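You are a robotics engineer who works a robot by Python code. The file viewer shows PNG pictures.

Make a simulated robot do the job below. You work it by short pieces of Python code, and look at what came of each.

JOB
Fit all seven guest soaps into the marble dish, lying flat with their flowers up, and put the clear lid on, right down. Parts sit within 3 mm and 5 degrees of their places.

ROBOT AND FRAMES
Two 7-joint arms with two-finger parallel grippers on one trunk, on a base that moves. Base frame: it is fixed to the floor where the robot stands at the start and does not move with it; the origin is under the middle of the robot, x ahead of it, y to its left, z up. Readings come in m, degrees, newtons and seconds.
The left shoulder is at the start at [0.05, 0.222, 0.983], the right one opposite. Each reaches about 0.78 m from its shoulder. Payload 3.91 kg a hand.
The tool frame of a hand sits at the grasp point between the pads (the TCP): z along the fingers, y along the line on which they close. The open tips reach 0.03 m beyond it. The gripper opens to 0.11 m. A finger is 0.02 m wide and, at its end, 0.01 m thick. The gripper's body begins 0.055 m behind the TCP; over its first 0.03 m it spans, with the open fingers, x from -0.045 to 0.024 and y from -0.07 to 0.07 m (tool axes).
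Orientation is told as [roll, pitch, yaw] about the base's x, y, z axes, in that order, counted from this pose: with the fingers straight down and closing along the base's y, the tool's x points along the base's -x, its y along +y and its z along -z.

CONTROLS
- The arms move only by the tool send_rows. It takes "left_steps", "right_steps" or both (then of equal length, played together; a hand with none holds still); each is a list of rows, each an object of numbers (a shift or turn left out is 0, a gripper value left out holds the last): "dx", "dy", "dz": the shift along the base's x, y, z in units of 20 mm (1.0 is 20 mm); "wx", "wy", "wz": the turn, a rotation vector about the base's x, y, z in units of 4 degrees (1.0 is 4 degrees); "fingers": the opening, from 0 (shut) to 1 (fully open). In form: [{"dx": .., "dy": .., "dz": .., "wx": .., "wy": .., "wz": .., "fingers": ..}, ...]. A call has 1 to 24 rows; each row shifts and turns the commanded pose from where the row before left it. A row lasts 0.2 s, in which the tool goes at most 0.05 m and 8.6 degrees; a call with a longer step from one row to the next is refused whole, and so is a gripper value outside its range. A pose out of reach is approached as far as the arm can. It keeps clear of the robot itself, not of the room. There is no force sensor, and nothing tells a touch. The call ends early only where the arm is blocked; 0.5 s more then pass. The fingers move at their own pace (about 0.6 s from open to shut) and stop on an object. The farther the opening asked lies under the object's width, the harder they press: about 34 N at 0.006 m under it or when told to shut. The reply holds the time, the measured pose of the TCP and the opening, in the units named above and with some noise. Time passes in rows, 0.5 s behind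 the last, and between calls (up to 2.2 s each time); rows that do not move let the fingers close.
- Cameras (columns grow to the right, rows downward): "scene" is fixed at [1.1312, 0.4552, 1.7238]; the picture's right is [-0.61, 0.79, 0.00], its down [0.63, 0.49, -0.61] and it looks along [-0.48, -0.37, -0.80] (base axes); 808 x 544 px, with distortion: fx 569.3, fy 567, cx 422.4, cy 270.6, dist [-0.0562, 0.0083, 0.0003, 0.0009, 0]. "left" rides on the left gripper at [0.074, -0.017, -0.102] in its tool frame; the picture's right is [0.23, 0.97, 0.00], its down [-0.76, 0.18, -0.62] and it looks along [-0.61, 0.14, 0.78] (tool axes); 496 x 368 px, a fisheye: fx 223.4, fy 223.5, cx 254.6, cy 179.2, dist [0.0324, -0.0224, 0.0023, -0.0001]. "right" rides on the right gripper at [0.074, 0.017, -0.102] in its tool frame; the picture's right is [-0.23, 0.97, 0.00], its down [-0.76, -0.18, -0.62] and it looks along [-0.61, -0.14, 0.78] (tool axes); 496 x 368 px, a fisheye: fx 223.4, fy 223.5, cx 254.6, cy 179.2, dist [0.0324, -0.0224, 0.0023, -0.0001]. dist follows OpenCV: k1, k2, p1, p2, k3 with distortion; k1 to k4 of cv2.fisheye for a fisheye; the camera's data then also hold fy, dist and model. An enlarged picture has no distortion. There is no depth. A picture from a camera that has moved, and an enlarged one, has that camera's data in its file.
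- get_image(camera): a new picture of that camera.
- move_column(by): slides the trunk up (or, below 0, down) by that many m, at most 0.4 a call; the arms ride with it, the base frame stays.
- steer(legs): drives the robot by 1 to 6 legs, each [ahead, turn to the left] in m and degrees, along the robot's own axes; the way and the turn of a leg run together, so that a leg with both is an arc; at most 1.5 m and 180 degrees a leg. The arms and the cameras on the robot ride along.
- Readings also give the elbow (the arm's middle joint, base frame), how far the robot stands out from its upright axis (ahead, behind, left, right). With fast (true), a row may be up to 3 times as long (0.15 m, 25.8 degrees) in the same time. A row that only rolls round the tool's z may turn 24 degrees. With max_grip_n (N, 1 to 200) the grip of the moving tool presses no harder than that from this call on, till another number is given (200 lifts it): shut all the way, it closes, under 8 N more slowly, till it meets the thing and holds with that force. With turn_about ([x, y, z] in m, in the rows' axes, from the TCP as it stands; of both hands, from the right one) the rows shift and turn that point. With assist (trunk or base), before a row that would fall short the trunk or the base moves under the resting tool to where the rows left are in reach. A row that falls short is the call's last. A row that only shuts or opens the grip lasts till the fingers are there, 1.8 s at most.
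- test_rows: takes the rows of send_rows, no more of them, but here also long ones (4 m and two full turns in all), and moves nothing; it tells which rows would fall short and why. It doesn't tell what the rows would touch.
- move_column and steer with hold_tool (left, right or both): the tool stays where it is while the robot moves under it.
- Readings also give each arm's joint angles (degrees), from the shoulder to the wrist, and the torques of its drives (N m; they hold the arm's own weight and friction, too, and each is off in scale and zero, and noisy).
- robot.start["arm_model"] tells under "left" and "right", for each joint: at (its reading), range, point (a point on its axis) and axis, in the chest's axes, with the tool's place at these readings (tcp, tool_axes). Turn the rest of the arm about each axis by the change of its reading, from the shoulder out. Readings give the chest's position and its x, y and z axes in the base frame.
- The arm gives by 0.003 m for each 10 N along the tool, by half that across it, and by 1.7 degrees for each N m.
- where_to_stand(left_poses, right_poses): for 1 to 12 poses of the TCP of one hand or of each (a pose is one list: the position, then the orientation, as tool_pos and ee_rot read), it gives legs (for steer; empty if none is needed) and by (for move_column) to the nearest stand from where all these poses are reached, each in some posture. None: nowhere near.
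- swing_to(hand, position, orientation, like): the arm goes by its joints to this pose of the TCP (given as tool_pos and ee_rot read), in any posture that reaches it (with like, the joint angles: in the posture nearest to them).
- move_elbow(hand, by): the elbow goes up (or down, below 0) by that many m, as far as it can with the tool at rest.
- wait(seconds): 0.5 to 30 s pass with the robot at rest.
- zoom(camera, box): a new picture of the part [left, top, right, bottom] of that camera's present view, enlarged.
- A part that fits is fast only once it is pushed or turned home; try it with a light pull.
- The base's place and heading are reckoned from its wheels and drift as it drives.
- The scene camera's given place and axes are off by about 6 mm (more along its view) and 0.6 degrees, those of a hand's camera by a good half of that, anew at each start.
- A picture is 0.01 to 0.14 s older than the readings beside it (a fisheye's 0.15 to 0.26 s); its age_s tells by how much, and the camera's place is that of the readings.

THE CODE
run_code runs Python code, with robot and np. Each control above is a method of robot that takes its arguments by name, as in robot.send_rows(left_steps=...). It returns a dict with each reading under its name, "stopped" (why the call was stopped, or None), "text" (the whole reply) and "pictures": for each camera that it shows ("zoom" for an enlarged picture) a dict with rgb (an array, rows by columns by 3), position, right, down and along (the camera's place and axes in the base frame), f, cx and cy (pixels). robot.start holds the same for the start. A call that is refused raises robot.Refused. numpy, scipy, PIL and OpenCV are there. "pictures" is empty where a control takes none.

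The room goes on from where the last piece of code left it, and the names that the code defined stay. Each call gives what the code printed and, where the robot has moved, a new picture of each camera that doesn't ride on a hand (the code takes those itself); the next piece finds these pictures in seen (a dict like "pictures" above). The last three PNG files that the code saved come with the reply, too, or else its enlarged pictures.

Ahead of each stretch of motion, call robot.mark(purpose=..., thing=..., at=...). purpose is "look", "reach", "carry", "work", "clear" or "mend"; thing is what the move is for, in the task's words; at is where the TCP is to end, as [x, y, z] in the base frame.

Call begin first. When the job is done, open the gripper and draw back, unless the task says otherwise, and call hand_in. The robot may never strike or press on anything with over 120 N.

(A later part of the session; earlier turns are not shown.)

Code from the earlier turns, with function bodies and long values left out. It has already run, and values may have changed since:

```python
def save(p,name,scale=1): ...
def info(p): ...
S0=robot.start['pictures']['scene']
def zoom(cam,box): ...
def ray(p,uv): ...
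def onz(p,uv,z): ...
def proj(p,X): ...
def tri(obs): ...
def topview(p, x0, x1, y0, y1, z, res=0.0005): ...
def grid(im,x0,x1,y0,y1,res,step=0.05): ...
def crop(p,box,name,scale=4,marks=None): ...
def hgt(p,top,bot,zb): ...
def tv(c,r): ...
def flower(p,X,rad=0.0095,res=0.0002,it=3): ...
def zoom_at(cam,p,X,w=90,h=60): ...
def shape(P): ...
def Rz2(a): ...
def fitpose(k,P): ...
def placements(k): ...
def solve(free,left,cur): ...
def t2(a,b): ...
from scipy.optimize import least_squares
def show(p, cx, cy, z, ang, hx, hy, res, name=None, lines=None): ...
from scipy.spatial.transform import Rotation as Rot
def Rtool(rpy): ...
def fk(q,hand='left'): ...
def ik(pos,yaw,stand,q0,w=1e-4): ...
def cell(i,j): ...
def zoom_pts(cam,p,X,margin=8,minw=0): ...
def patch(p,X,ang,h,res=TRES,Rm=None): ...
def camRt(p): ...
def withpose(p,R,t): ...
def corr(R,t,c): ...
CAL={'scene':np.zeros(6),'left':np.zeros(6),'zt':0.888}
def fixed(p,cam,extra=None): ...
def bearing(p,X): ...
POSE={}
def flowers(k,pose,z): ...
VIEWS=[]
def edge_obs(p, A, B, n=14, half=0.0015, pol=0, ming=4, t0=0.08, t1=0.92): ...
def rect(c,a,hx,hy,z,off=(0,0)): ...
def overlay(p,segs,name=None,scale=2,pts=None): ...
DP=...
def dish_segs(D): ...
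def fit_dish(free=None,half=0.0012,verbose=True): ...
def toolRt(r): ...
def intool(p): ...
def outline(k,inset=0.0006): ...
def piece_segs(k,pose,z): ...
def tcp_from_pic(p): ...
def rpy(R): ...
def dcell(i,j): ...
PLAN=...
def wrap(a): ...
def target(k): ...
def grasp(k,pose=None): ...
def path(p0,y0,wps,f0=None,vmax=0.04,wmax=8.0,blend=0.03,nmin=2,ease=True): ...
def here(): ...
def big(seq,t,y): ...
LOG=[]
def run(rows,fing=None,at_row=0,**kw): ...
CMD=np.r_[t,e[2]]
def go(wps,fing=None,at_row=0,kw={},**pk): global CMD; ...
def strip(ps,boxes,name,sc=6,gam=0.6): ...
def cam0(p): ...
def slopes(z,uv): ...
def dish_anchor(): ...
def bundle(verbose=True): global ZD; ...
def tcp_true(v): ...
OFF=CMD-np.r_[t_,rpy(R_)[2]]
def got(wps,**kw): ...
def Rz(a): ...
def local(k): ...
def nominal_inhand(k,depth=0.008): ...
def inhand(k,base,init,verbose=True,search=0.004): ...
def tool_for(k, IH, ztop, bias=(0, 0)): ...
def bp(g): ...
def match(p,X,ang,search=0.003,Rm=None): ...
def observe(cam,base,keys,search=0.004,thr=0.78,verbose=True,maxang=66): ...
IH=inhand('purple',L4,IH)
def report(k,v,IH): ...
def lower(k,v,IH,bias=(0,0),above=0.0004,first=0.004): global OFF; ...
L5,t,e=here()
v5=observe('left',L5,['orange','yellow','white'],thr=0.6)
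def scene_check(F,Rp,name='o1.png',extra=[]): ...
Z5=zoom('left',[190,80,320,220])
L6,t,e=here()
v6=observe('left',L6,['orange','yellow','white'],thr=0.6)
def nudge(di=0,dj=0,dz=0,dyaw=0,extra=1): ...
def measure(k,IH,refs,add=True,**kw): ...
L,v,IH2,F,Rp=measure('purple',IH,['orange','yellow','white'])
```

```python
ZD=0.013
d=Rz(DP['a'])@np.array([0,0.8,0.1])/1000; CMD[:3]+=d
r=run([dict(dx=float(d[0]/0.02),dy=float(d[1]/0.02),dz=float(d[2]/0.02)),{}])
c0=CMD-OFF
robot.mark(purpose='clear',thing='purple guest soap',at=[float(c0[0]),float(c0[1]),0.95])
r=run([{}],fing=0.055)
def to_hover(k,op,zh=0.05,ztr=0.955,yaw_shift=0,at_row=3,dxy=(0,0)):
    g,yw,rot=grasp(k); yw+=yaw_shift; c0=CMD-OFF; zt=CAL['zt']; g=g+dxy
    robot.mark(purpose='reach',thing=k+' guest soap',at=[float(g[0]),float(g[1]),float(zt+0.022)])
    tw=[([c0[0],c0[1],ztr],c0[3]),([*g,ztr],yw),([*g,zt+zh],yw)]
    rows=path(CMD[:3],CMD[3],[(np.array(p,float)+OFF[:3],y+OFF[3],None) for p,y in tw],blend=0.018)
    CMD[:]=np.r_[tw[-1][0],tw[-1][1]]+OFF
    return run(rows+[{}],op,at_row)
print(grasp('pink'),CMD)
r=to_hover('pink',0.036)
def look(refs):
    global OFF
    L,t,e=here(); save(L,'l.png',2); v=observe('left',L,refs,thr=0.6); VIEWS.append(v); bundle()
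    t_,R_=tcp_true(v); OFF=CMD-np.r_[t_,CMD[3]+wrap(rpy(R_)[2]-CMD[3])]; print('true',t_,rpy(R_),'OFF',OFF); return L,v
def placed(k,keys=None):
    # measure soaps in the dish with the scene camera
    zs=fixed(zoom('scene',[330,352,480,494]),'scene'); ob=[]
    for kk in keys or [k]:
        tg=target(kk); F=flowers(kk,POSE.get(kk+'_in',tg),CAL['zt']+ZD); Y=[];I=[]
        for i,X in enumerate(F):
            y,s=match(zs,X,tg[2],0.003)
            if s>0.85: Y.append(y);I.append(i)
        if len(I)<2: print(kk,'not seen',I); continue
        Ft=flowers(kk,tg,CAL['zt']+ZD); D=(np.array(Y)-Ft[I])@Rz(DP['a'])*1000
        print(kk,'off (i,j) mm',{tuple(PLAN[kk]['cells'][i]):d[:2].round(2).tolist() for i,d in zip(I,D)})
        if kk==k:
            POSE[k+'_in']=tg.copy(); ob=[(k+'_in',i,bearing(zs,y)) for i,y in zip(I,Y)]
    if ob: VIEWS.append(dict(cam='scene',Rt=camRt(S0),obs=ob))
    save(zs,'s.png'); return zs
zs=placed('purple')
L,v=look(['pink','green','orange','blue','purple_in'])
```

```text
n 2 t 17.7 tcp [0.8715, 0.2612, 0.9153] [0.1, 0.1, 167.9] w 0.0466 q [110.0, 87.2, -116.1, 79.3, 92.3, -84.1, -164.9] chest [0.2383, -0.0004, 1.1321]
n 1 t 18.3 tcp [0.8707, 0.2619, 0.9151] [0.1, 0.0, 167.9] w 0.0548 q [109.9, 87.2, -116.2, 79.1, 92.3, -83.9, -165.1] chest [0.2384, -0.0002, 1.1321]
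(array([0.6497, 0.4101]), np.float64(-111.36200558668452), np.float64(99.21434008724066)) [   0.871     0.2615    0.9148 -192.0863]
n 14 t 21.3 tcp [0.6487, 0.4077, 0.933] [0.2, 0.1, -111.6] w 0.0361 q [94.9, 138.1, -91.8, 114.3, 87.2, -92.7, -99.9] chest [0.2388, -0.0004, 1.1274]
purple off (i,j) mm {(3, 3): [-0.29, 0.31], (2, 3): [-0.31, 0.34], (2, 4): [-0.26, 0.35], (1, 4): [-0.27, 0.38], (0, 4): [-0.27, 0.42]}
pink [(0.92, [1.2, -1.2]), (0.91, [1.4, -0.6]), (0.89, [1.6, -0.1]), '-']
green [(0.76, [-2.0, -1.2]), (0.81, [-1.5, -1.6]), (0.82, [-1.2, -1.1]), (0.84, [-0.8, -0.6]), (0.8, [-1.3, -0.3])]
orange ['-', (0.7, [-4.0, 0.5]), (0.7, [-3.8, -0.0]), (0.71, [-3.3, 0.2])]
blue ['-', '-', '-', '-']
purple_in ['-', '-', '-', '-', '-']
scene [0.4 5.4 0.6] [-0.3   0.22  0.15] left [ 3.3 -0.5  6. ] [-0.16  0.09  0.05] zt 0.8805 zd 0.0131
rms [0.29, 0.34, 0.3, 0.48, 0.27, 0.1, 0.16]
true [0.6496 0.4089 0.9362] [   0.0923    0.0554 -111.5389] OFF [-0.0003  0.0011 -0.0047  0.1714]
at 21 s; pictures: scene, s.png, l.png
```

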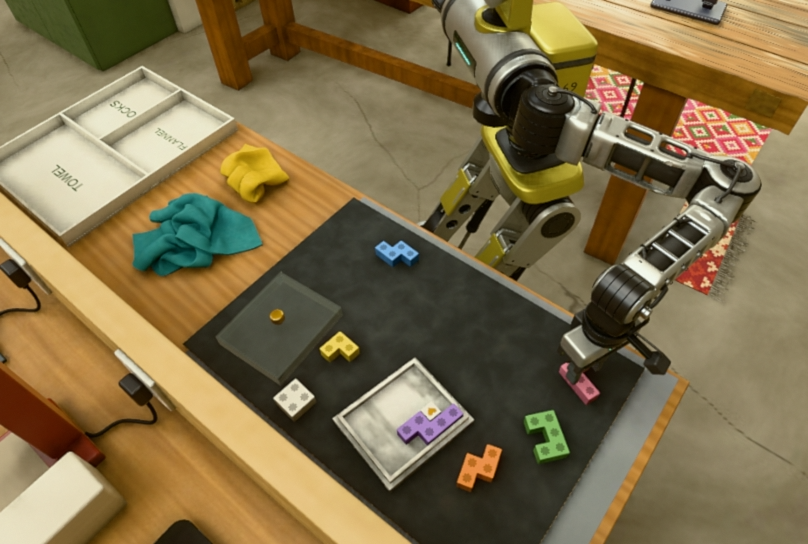

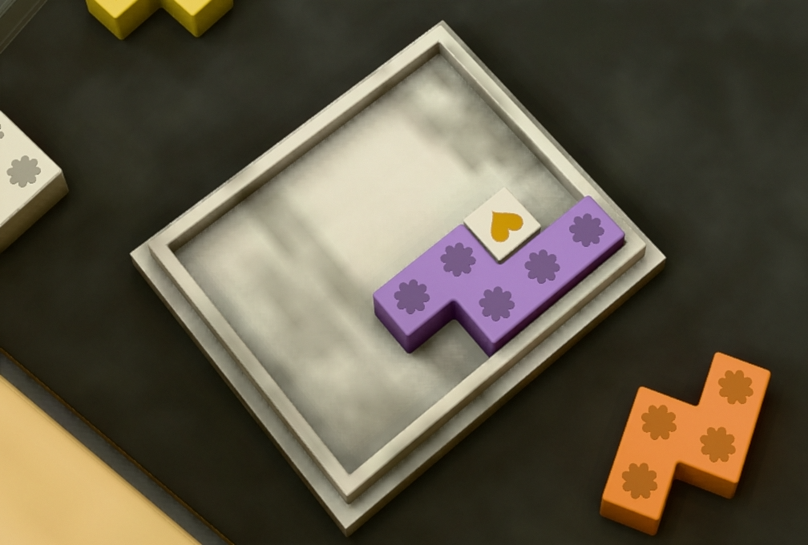

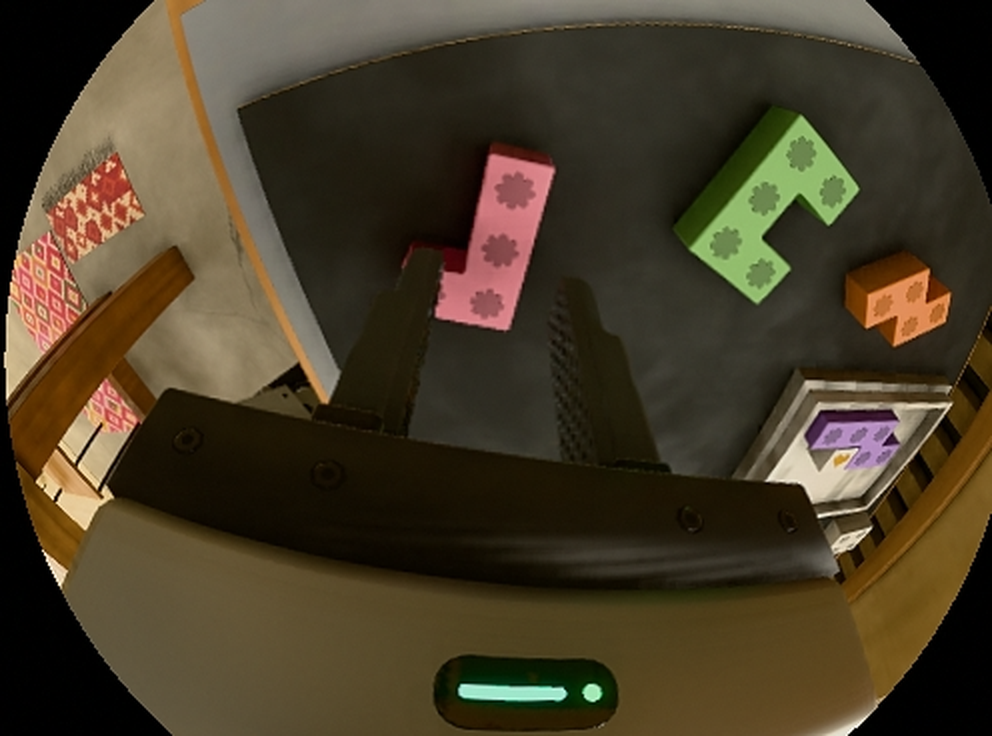

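```python
VIEWS.pop(); bundle(False)
print(robot.test_rows(left_steps=[{'dz':-1.4}])['text'])
L,v=look(['pink','green','orange']); print(L['position'],tcp_from_pic(L)[0],v['e'],CMD)
```

```text
every row is in reach
pink [(0.92, [1.2, -1.2]), (0.91, [1.4, -0.6]), (0.89, [1.6, -0.1]), '-']
green [(0.76, [-2.0, -1.2]), (0.81, [-1.5, -1.6]), (0.82, [-1.2, -1.1]), (0.84, [-0.8, -0.6]), (0.8, [-1.3, -0.2])]
orange ['-', (0.7, [-4.0, 0.5]), (0.7, [-3.8, -0.0]), (0.71, [-3.3, 0.2])]
scene [0.4 5.4 0.6] [-0.3   0.22  0.15] left [ 3.3 -0.5  6. ] [-0.16  0.09  0.05] zt 0.8805 zd 0.0131
rms [0.29, 0.34, 0.3, 0.48, 0.27, 0.1, 0.16]
true [0.6496 0.4089 0.9362] [   0.0923    0.0548 -111.5388] OFF [-0.0003  0.0011 -0.0047  0.1714]
[0.661  0.4814 1.0343] [0.6499 0.4067 0.9327] [-0.0007  0.0005 -0.004  -0.0002  0.0001 -0.0011] [   0.6492    0.41      0.9314 -111.3675]
at 21 s; pictures: scene, l.png
```

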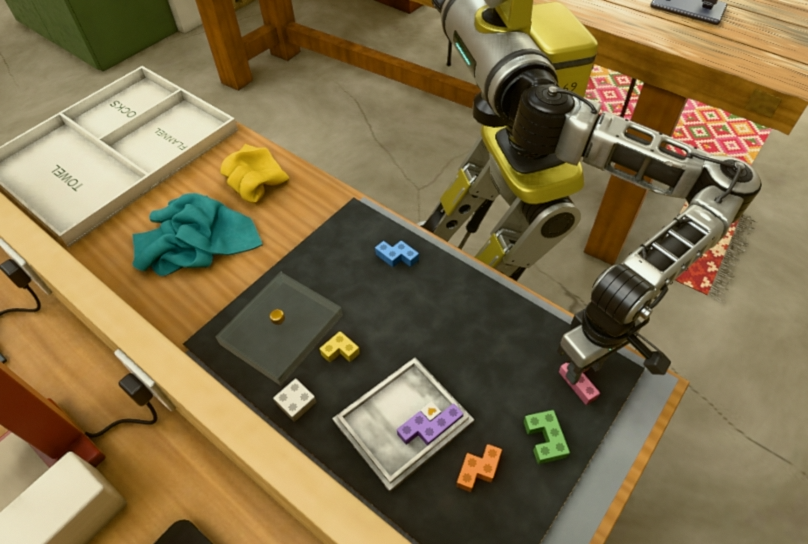

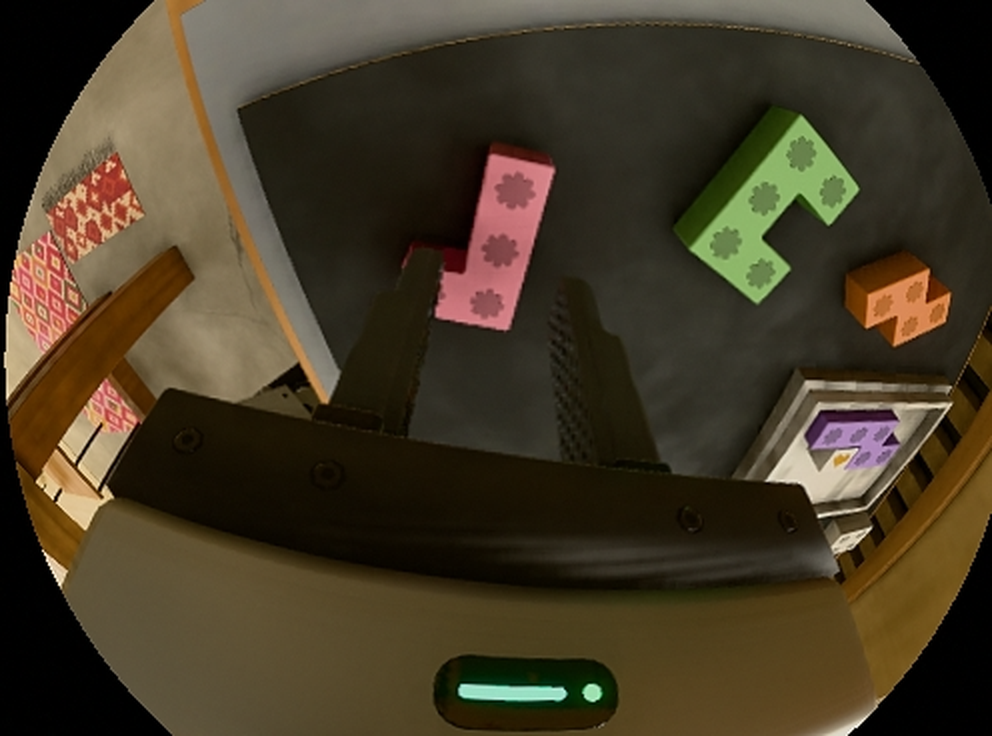

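```python
VIEWS.pop()
r=robot.wait(seconds=0.5); print(r['left_tool_pos'],r['chest position'])
L,v=look(['pink','green','orange']); print(v['e'],grasp('pink'))
```

```text
[0.6486, 0.4078, 0.9332] [0.2387, -0.0004, 1.1274]
pink [(0.95, [-0.2, -2.6]), (0.93, [-0.2, -2.8]), (0.87, [-0.3, -2.9]), '-']
green [(0.69, [1.1, -2.7]), (0.74, [0.9, -2.5]), (0.77, [0.8, -2.7]), (0.78, [0.6, -2.9]), (0.74, [0.8, -3.0])]
orange [(0.62, [2.2, -3.4]), (0.63, [2.0, -3.4]), (0.63, [1.9, -3.2]), (0.65, [1.6, -3.3])]
scene [0.5 5.1 0.3] [-0.28  0.2   0.09] left [ 3.2 -0.5  6. ] [-0.17  0.12  0.01] zt 0.8811 zd 0.0131
rms [0.27, 0.39, 0.33, 0.45, 0.26, 0.1, 0.16]
true [0.6496 0.4086 0.9322] [   0.0577    0.0733 -111.6264] OFF [-0.0003  0.0014 -0.0007  0.2589]
[-0.0005 -0.0018 -0.0005  0.0001 -0.0005 -0.0006] (array([0.6499, 0.4097]), np.float64(-111.38576176941186), np.float64(99.22471828071133))
at 22 s; pictures: scene, l.png
```

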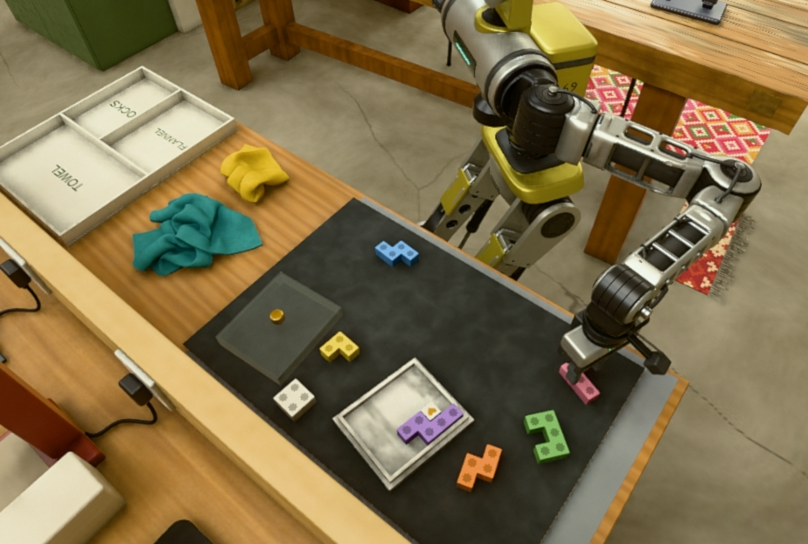

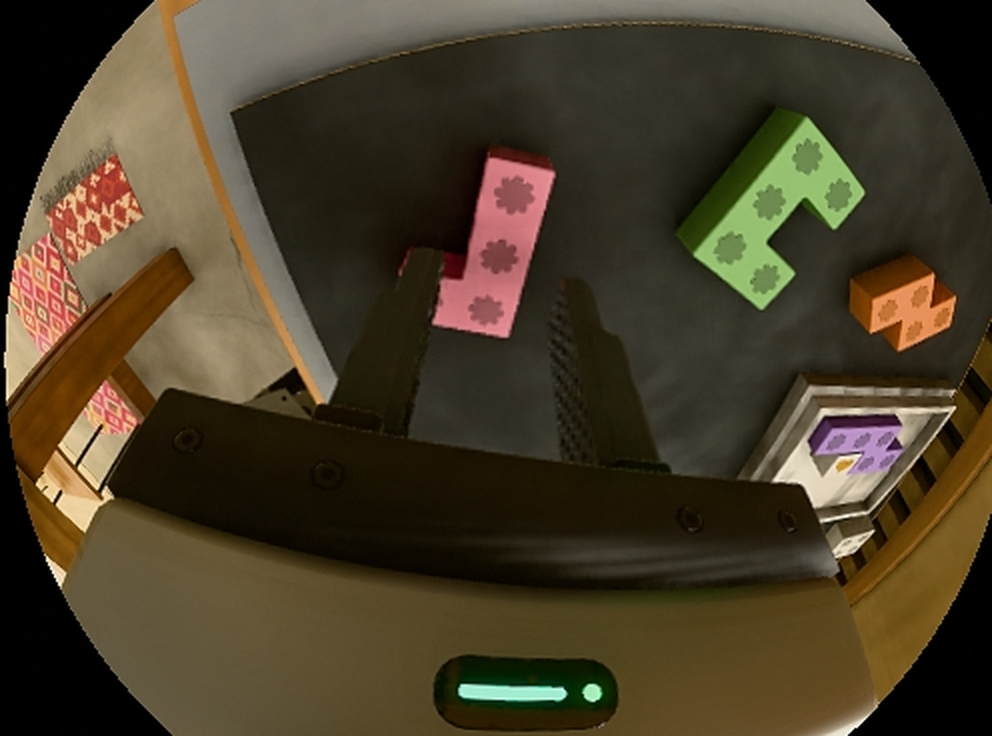

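```python
def pick(k,depth=0.008,yaw_shift=0,dxy=(0,0),force=20):
    g,yw,rot=grasp(k); yw+=yaw_shift; g=g+dxy; zg=CAL['zt']+0.03-depth; c0=CMD-OFF
    robot.mark(purpose='reach',thing=k+' guest soap',at=[float(g[0]),float(g[1]),float(zg)])
    d=np.r_[g,zg,yw]-c0; assert np.abs(d[:2]).max()<0.006 and abs(d[3])<3,d
    rows=[dict(dx=d[0]/0.02,dy=d[1]/0.02,dz=0.3*d[2]/0.02,wz=d[3]/4),dict(dz=0.4*d[2]/0.02),dict(dz=0.22*d[2]/0.02),dict(dz=0.08*d[2]/0.02),{}]
    CMD[:]=CMD+d
    run([{a:float(b) for a,b in r.items()} for r in rows])
    r=run([{}],fing=0.0,max_grip_n=force)
    L,t,e=here(); save(L,'l.png',2); return inhand(k,L,nominal_inhand(k,depth))
IH=pick('pink')
```

```text
n 5 t 23.0 tcp [0.6491, 0.4092, 0.9025] [0.2, 0.1, -111.2] w 0.0361 q [97.3, 138.2, -98.7, 113.4, 83.5, -88.6, -100.0] chest [0.2377, -0.0006, 1.1304]
n 1 t 24.2 tcp [0.6489, 0.4094, 0.9026] [0.0, 0.1, -111.2] w 0.0224 q [97.2, 138.2, -98.6, 113.4, 83.5, -88.6, -100.0] chest [0.2376, -0.0006, 1.1304]
Traceback (most recent call last):
  File "code38", line 11, in <module>
    IH=pick('pink')
  File "code38", line 10, in pick
    L,t,e=here(); save(L,'l.png',2); return inhand(k,L,nominal_inhand(k,depth))
                                            ~~~~~~^^^^^^^^^^^^^^^^^^^^^^^^^^^^^
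  File "code28", line 20, in inhand
    s=least_squares(f,np.r_[t0,0,0,0],x_scale='jac'); t0=s.x[:3]; R0=Rot.from_rotvec(s.x[3:]).as_matrix()@init[0]
  File "code28", line 19, in f
    return np.r_[((d-B)/0.0002).ravel(),x[3:5]/0.01,(x[2]-init[1][2])/0.003]
                   ~^~
ValueError: operands could not be broadcast together with shapes (0,3) (0,)
at 24 s; pictures: scene, l.png
```

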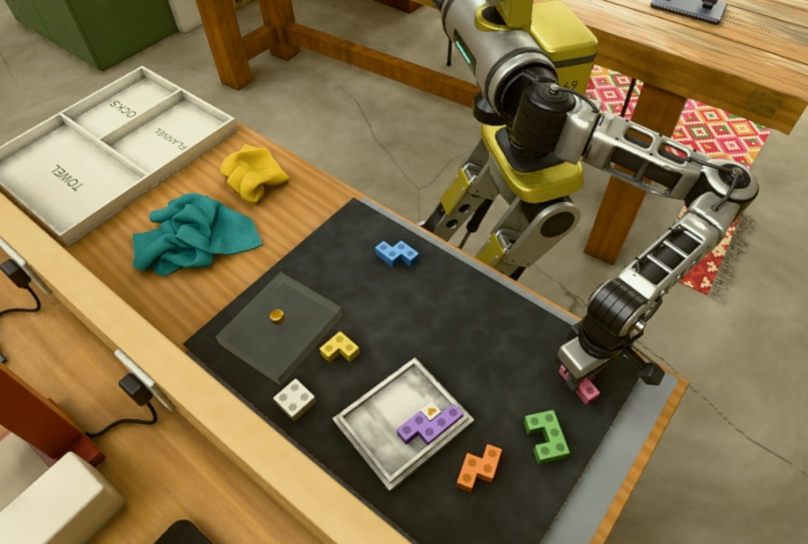

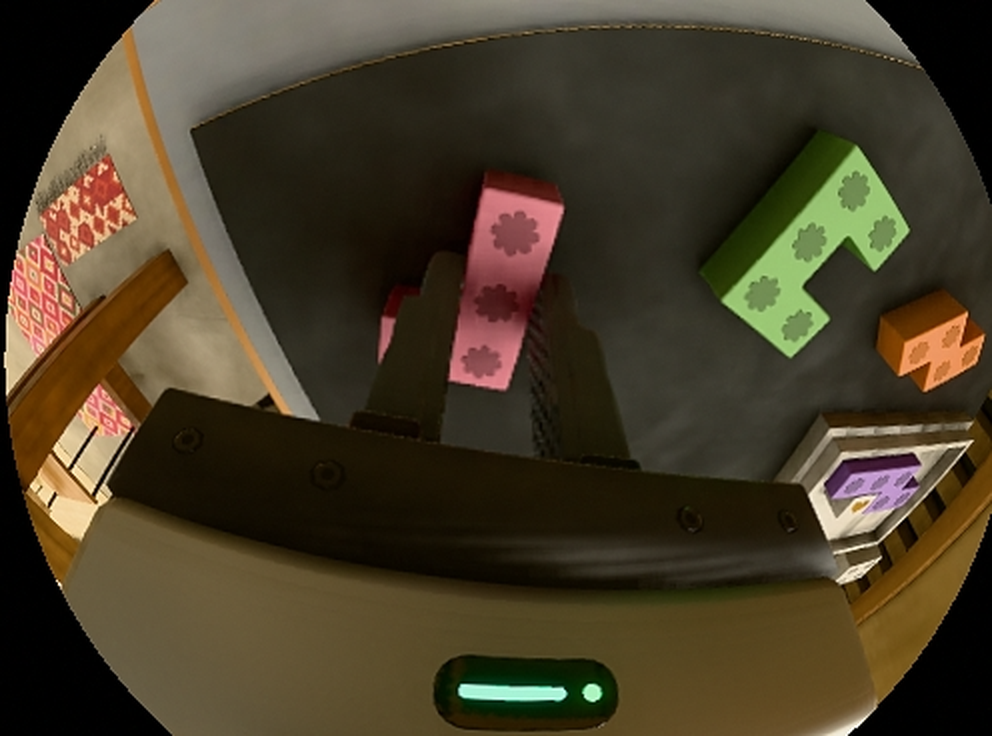

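```python
def inhand(k,base,init,verbose=True,search=0.004,thr=0.68):
    R0,t0=init; pb=intool(base); F=local(k)@R0.T+t0
    ring=np.vstack([F+[dx,dy,0] for dx in(-.013,.013) for dy in(-.013,.013)])
    z=intool(zoom_pts('left',pb,ring,2,60)); o=z['position']
    for it in range(2):
        F=local(k)@R0.T+t0; idx=[];B=[];sc=[]
        for i,X in enumerate(F):
            Y,s=match(z,X,0,search if it==0 else 0.001,Rm=R0); sc.append(round(s,2))
            if s>thr: idx.append(i);B.append((Y-o)/np.linalg.norm(Y-o))
        if len(idx)<2: print('in hand: too few flowers',sc); return init
        B=np.array(B)
        def f(x):
            R=Rot.from_rotvec(x[3:]).as_matrix()@init[0]; d=local(k)[idx]@R.T+x[:3]-o; d/=np.linalg.norm(d,axis=1,keepdims=True)
            return np.r_[((d-B)/0.0002).ravel(),x[3:5]/0.003,(x[2]-init[1][2])/0.002]
        s=least_squares(f,np.r_[t0,0,0,0],x_scale='jac'); t0=s.x[:3]; R0=Rot.from_rotvec(s.x[3:]).as_matrix()@init[0]
    if verbose:
        n=nominal_inhand(k); print('in hand',sc,'dt mm',((t0-n[1])*1000).round(2),'drot',np.degrees(Rot.from_matrix(R0@n[0].T).as_rotvec()).round(2),'rms %.2f'%np.sqrt((s.fun[:-3]**2).mean()))
    return R0,t0
L,t,e=here(); IH=inhand('pink',L,nominal_inhand('pink'))
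```

```text
in hand [0.95, 0.89, 0.78, 0] dt mm [-0.56 -0.03 -0.93] drot [-0.    0.01  0.21] rms 0.11
at 24 s; pictures: 150_zoom.png
```

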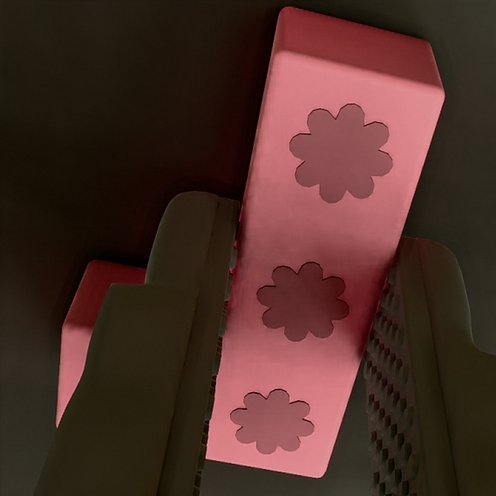

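```python
def carry(k,IH,hover=0.026,ztr=0.962,bias=(0,0)):
    pos,yaw=tool_for(k,IH,CAL['zt']+ZD,bias); c0=CMD-OFF; yaw=c0[3]+wrap(yaw-c0[3])
    robot.mark(purpose='carry',thing=k+' guest soap',at=[float(a) for a in pos])
    tw=[([c0[0],c0[1],ztr],c0[3]),([pos[0],pos[1],ztr],yaw),(pos+[0,0,hover],yaw)]
    rows=path(CMD[:3],CMD[3],[(np.array(p,float)+OFF[:3],y+OFF[3],None) for p,y in tw],blend=0.028)
    CMD[:]=np.r_[tw[-1][0],tw[-1][1]]+OFF
    return run(rows+[{}]*3)
OFF=np.array([0.0,0.0005,0.0,0.0])
r=carry('pink',IH)
L,v,IH,F,Rp=measure('pink',IH,['purple_in','orange','yellow','white','green']); zs=scene_check(F,Rp)
```

```text
n 19 t 28.1 tcp [0.9206, 0.26, 0.942] [0.0, -0.3, -12.1] w 0.0219 q [88.0, 77.8, -87.9, 61.8, 89.4, -89.7, 7.3] chest [0.2374, -0.0, 1.1336]
in hand [0.97, 0.92, 0.81, 0] dt mm [-0.58  0.02 -0.88] drot [-0.   -0.    0.19] rms 0.09
refs 15 e [-0.4 -0.1  1.6 -0.8  0.4 -0.9]
tcp [0.9203 0.2619 0.9415] [  0.1646  -0.2856 -12.1016] 
soap off (i,j,z) mm [ 0.27  0.02 25.94] rot [ 0.17 -0.29 -0.2 ]
scene flower 0.95 [ 0.17 -0.05  0.  ]
dish edges mm {'slab1': -0.01, 'slab2': -0.06, 'slab3': -0.15, 'in0': -0.11, 'in1': -0.05, 'in2': -0.06, 'in3': -0.14}
at 28 s; pictures: scene, l.png, o1.png
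```

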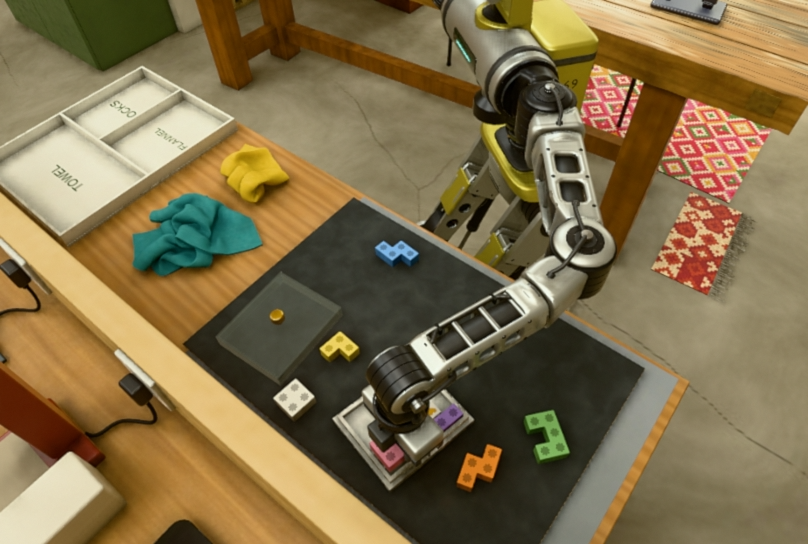

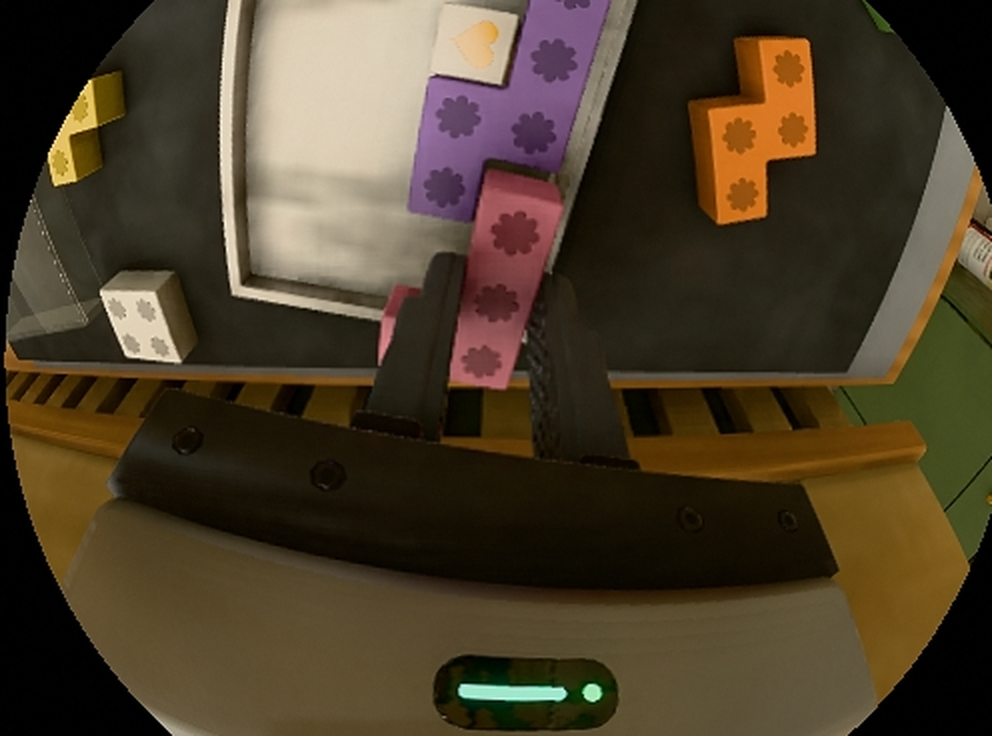

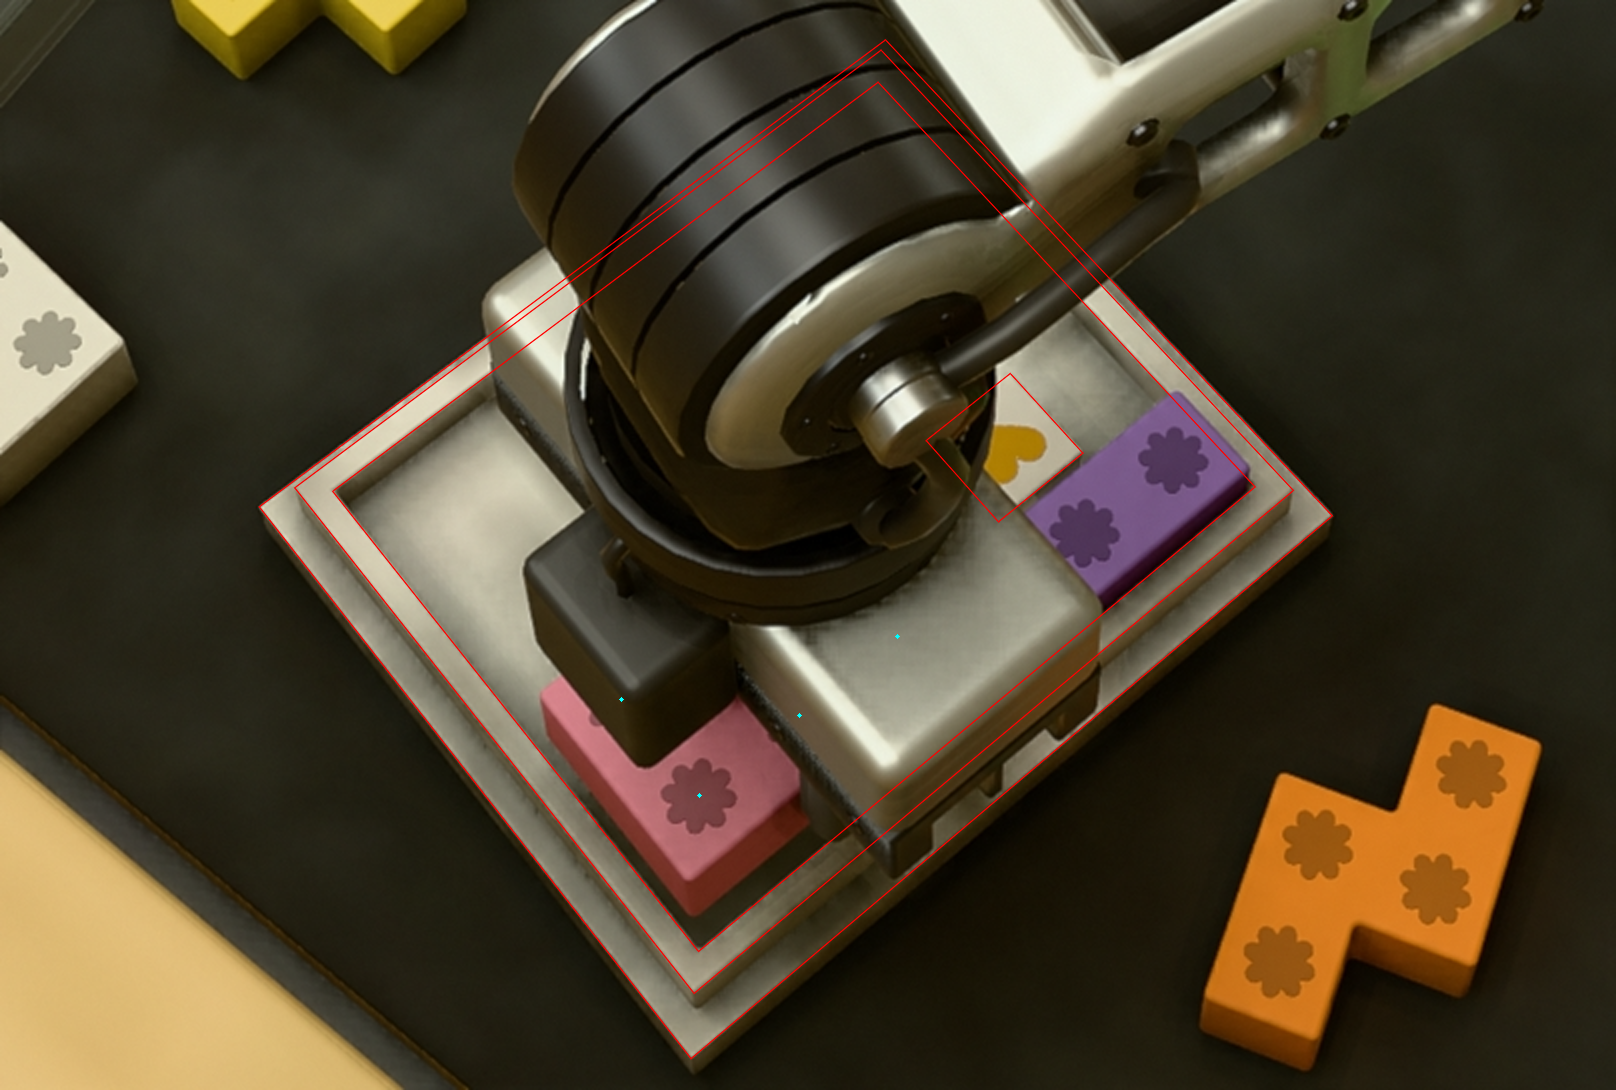

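```python
def lower(k,v,IH,bias=(0,0),above=0.0006,first=0.0015,settle=3):
    global OFF
    t_,R_=tcp_true(v); OFF=CMD-np.r_[t_,CMD[3]+wrap(rpy(R_)[2]-CMD[3])]
    Rp=R_@IH[0]; tp=t_+R_@IH[1]; tg=target(k); Rd=Rz(DP['a'])
    dyaw=wrap(tg[2]-np.degrees(np.arctan2(Rp[1,0],Rp[0,0])))
    want=np.r_[tg[:2],CAL['zt']+ZD+above]+Rd@np.r_[np.array(bias)/1000,0]
    d=want-(t_+Rz(dyaw)@(tp-t_)); print('shift mm',(d*1000).round(2),'yaw',round(dyaw,2))
    assert np.abs(d[:2]).max()<0.004 and abs(dyaw)<2 and -0.035<d[2]<0
    rows=[dict(dx=d[0]/0.02,dy=d[1]/0.02,dz=-first/0.02,wz=dyaw/4)]
    rest=d[2]+first; w=np.array([0.7,1,1.2,1.2,0.9,0.5]) if rest<-0.015 else np.array([1,1,1,0.6]); w=w/w.sum()
    rows+=[dict(dz=rest*a/0.02) for a in w]+[{}]*settle
    CMD[:]=CMD+np.r_[d,dyaw]
    return run([{k_:float(x) for k_,x in r.items()} for r in rows])
r=lower('pink',v,IH,bias=(0.2,0.35))
L,v,IH2,F,Rp=measure('pink',IH,['purple_in','orange','yellow','white']); zs=scene_check(F,Rp)
```

```text
shift mm [ -0.03   0.32 -25.34] yaw 0.2
n 10 t 30.2 tcp [0.9185, 0.2619, 0.9188] [-0.1, -0.3, -11.6] w 0.0222 q [84.6, 77.7, -88.4, 61.4, 90.8, -86.0, 7.4] chest [0.237, 0.0015, 1.1342]
in hand: too few flowers [0.91, 0.67, 0.46, 0.18]
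refs 10 e [-0.8  1.1  0.4  1.2  0.   0.7]
tcp [0.9189 0.2632 0.9191] [ -0.0657  -0.2155 -11.7031] 
soap off (i,j,z) mm [-1.    0.85  3.69] rot [-0.06 -0.22  0.13]
dish edges mm {'slab1': 0.04, 'slab2': 0.12, 'slab3': -0.08, 'in0': -0.06, 'in1': 0.03, 'in2': -0.07, 'in3': -0.23}
at 30 s; pictures: scene, l.png, o1.png
```

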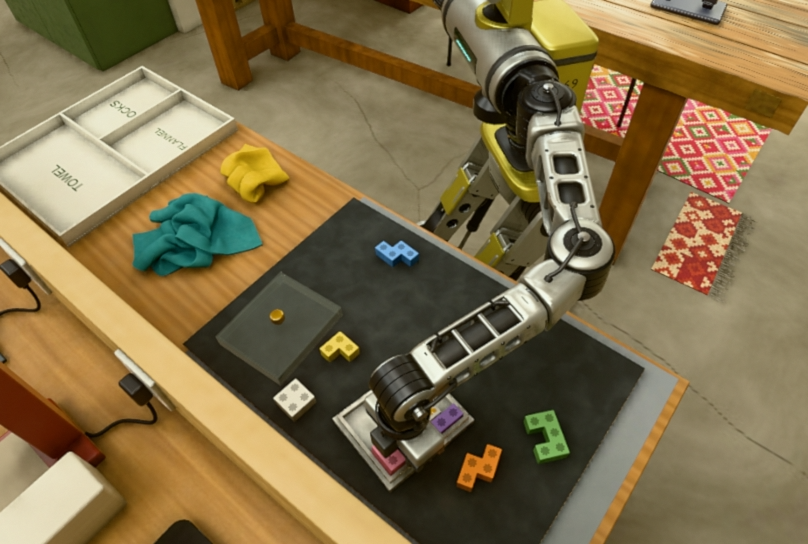

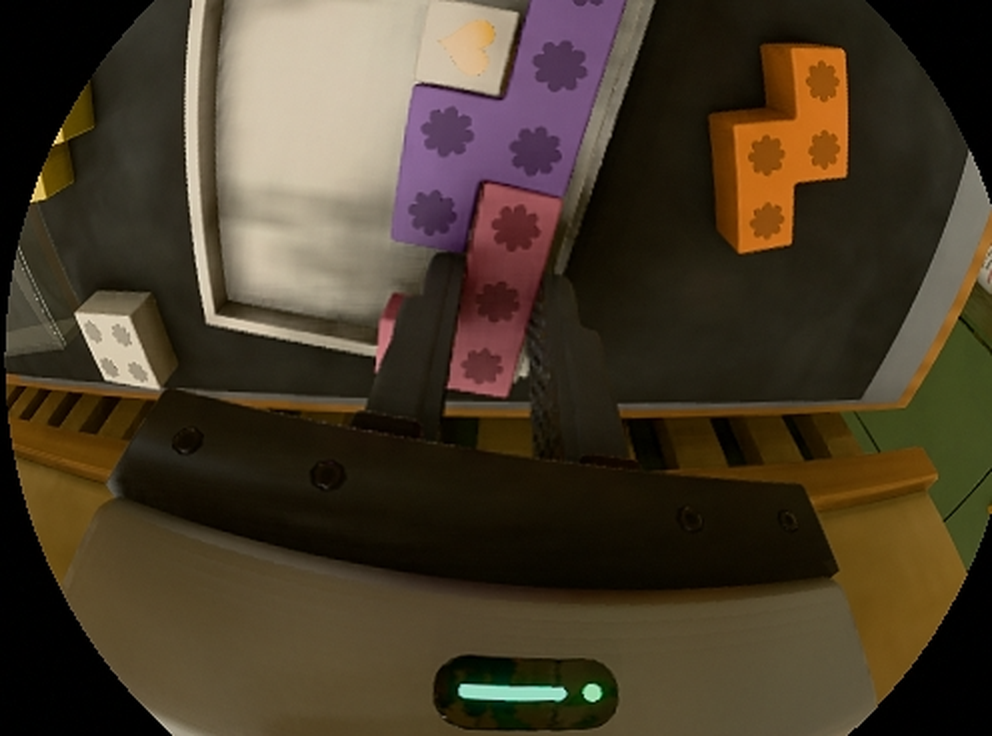

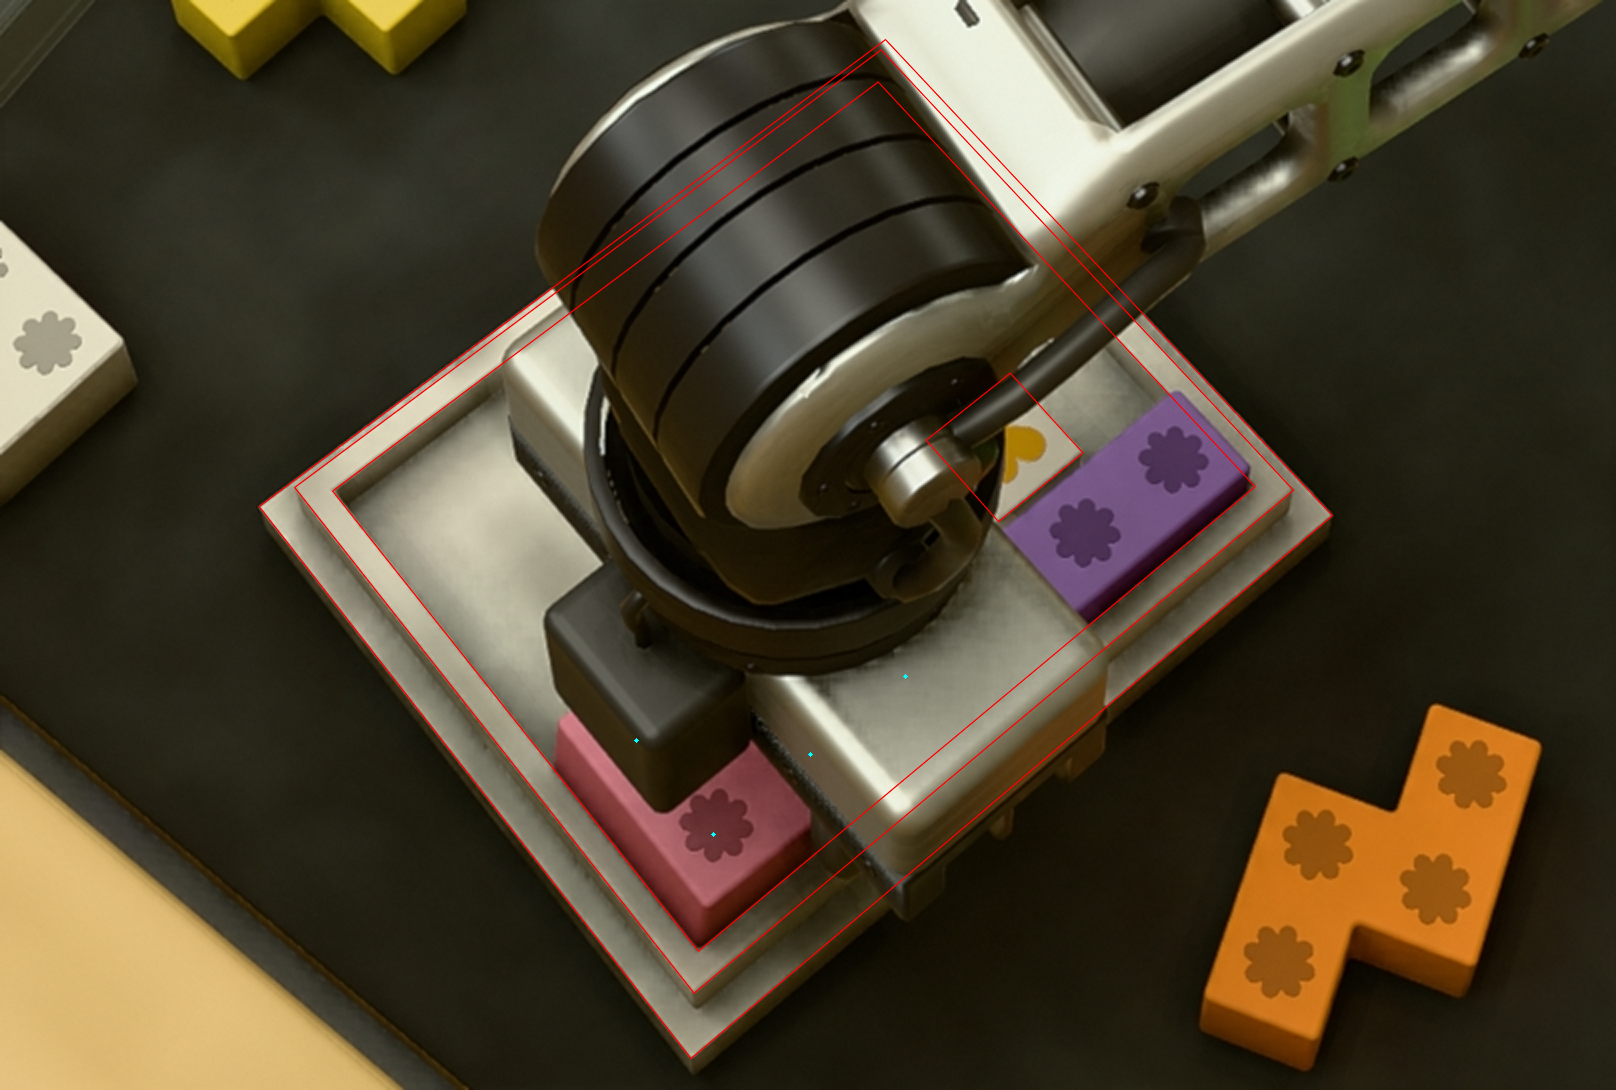

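```python
def inhand2(k,base,init,search=0.006,thr=0.6,tilt=0.1):
    R0,t0=init; pb=intool(base); F=local(k)@R0.T+t0
    ring=np.vstack([F+[dx,dy,0] for dx in(-.016,.016) for dy in(-.016,.016)])
    z=intool(zoom_pts('left',pb,ring,2,60)); o=z['position']
    for it in range(4):
        F=local(k)@R0.T+t0; idx=[];B=[];sc=[]
        for i,X in enumerate(F):
            Y,s=match(z,X,0,search if it<2 else 0.002,Rm=R0); sc.append(round(s,2))
            if s>(0.4 if it<2 else thr): idx.append(i);B.append((Y-o)/np.linalg.norm(Y-o))
        B=np.array(B)
        def f(x):
            R=Rot.from_rotvec(x[3:]).as_matrix()@init[0]; d=local(k)[idx]@R.T+x[:3]-o; d/=np.linalg.norm(d,axis=1,keepdims=True)
            return np.r_[((d-B)/0.0002).ravel(),x[3]/0.003,x[4]/tilt,(x[2]-init[1][2])/0.005]
        s=least_squares(f,np.r_[t0,0,0,0],x_scale='jac'); t0=s.x[:3]; R0=Rot.from_rotvec(s.x[3:]).as_matrix()@init[0]
        n=nominal_inhand(k); print('in hand',sc,'dt mm',((t0-n[1])*1000).round(2),'drot',np.degrees(Rot.from_matrix(R0@n[0].T).as_rotvec()).round(2),'rms %.2f'%np.sqrt((s.fun[:-3]**2).mean()))
    save(z,'f.png',2)
    return R0,t0
IH2=inhand2('pink',L,IH); F,Rp,t_,R_=report('pink',v,IH2)
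print(((F-flowers('pink',target('pink'),CAL['zt']+ZD))@Rz(DP['a'])*1000).round(2))
zc=fixed(zoom('scene',[355,435,425,495]),'scene'); overlay(zc,[],'o1.png',2,pts=F)
for r_ in LOG[-2:]: print(r_['left_joint torques'],r_['chest position'],r_['chest axes'],r_['robot x, y, heading'])
```

```text
in hand [0.91, 0.66, 0.46, 0.18] dt mm [ 0.15  0.05 -2.21] drot [-0.01 -5.47 -0.16] rms 0.11
in hand [0.97, 0.91, 0.82, 0.17] dt mm [ 0.01  0.07 -2.36] drot [-0.01 -6.92 -0.06] rms 0.06
in hand [0.98, 0.93, 0.89, 0.16] dt mm [-0.02  0.07 -2.32] drot [-0.01 -7.13 -0.04] rms 0.08
in hand [0.98, 0.93, 0.9, 0.16] dt mm [-0.03  0.07 -2.31] drot [-0.01 -7.15 -0.04] rms 0.08
tcp [0.9189 0.2632 0.9191] [ -0.0657  -0.2155 -11.7031] 
soap off (i,j,z) mm [-1.56  0.9   5.12] rot [-0.03 -7.36  0.37]
[[-1.35  0.7   1.27]
 [-1.55  0.86  4.34]
 [-1.75  1.01  7.42]
 [-1.59  1.01  7.44]]
[8.17, 0.93, 4.89, 0.31, 0.01, -0.05, 0.04] [0.2374, -0.0, 1.1336] [[0.8147, -0.5799, 0.0], [0.5799, 0.8147, -0.0001], [0.0001, 0.0001, 1.0]] [0.2367, 0.0001, -35.6]
[6.63, -0.59, 4.24, -0.05, 0.07, 0.99, 0.16] [0.237, 0.0015, 1.1342] [[0.8147, -0.5799, 0.001], [0.5799, 0.8147, 0.0008], [-0.0013, -0.0001, 1.0]] [0.2367, 0.0001, -35.6]
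at 30 s; pictures: f.png, o1.png
```

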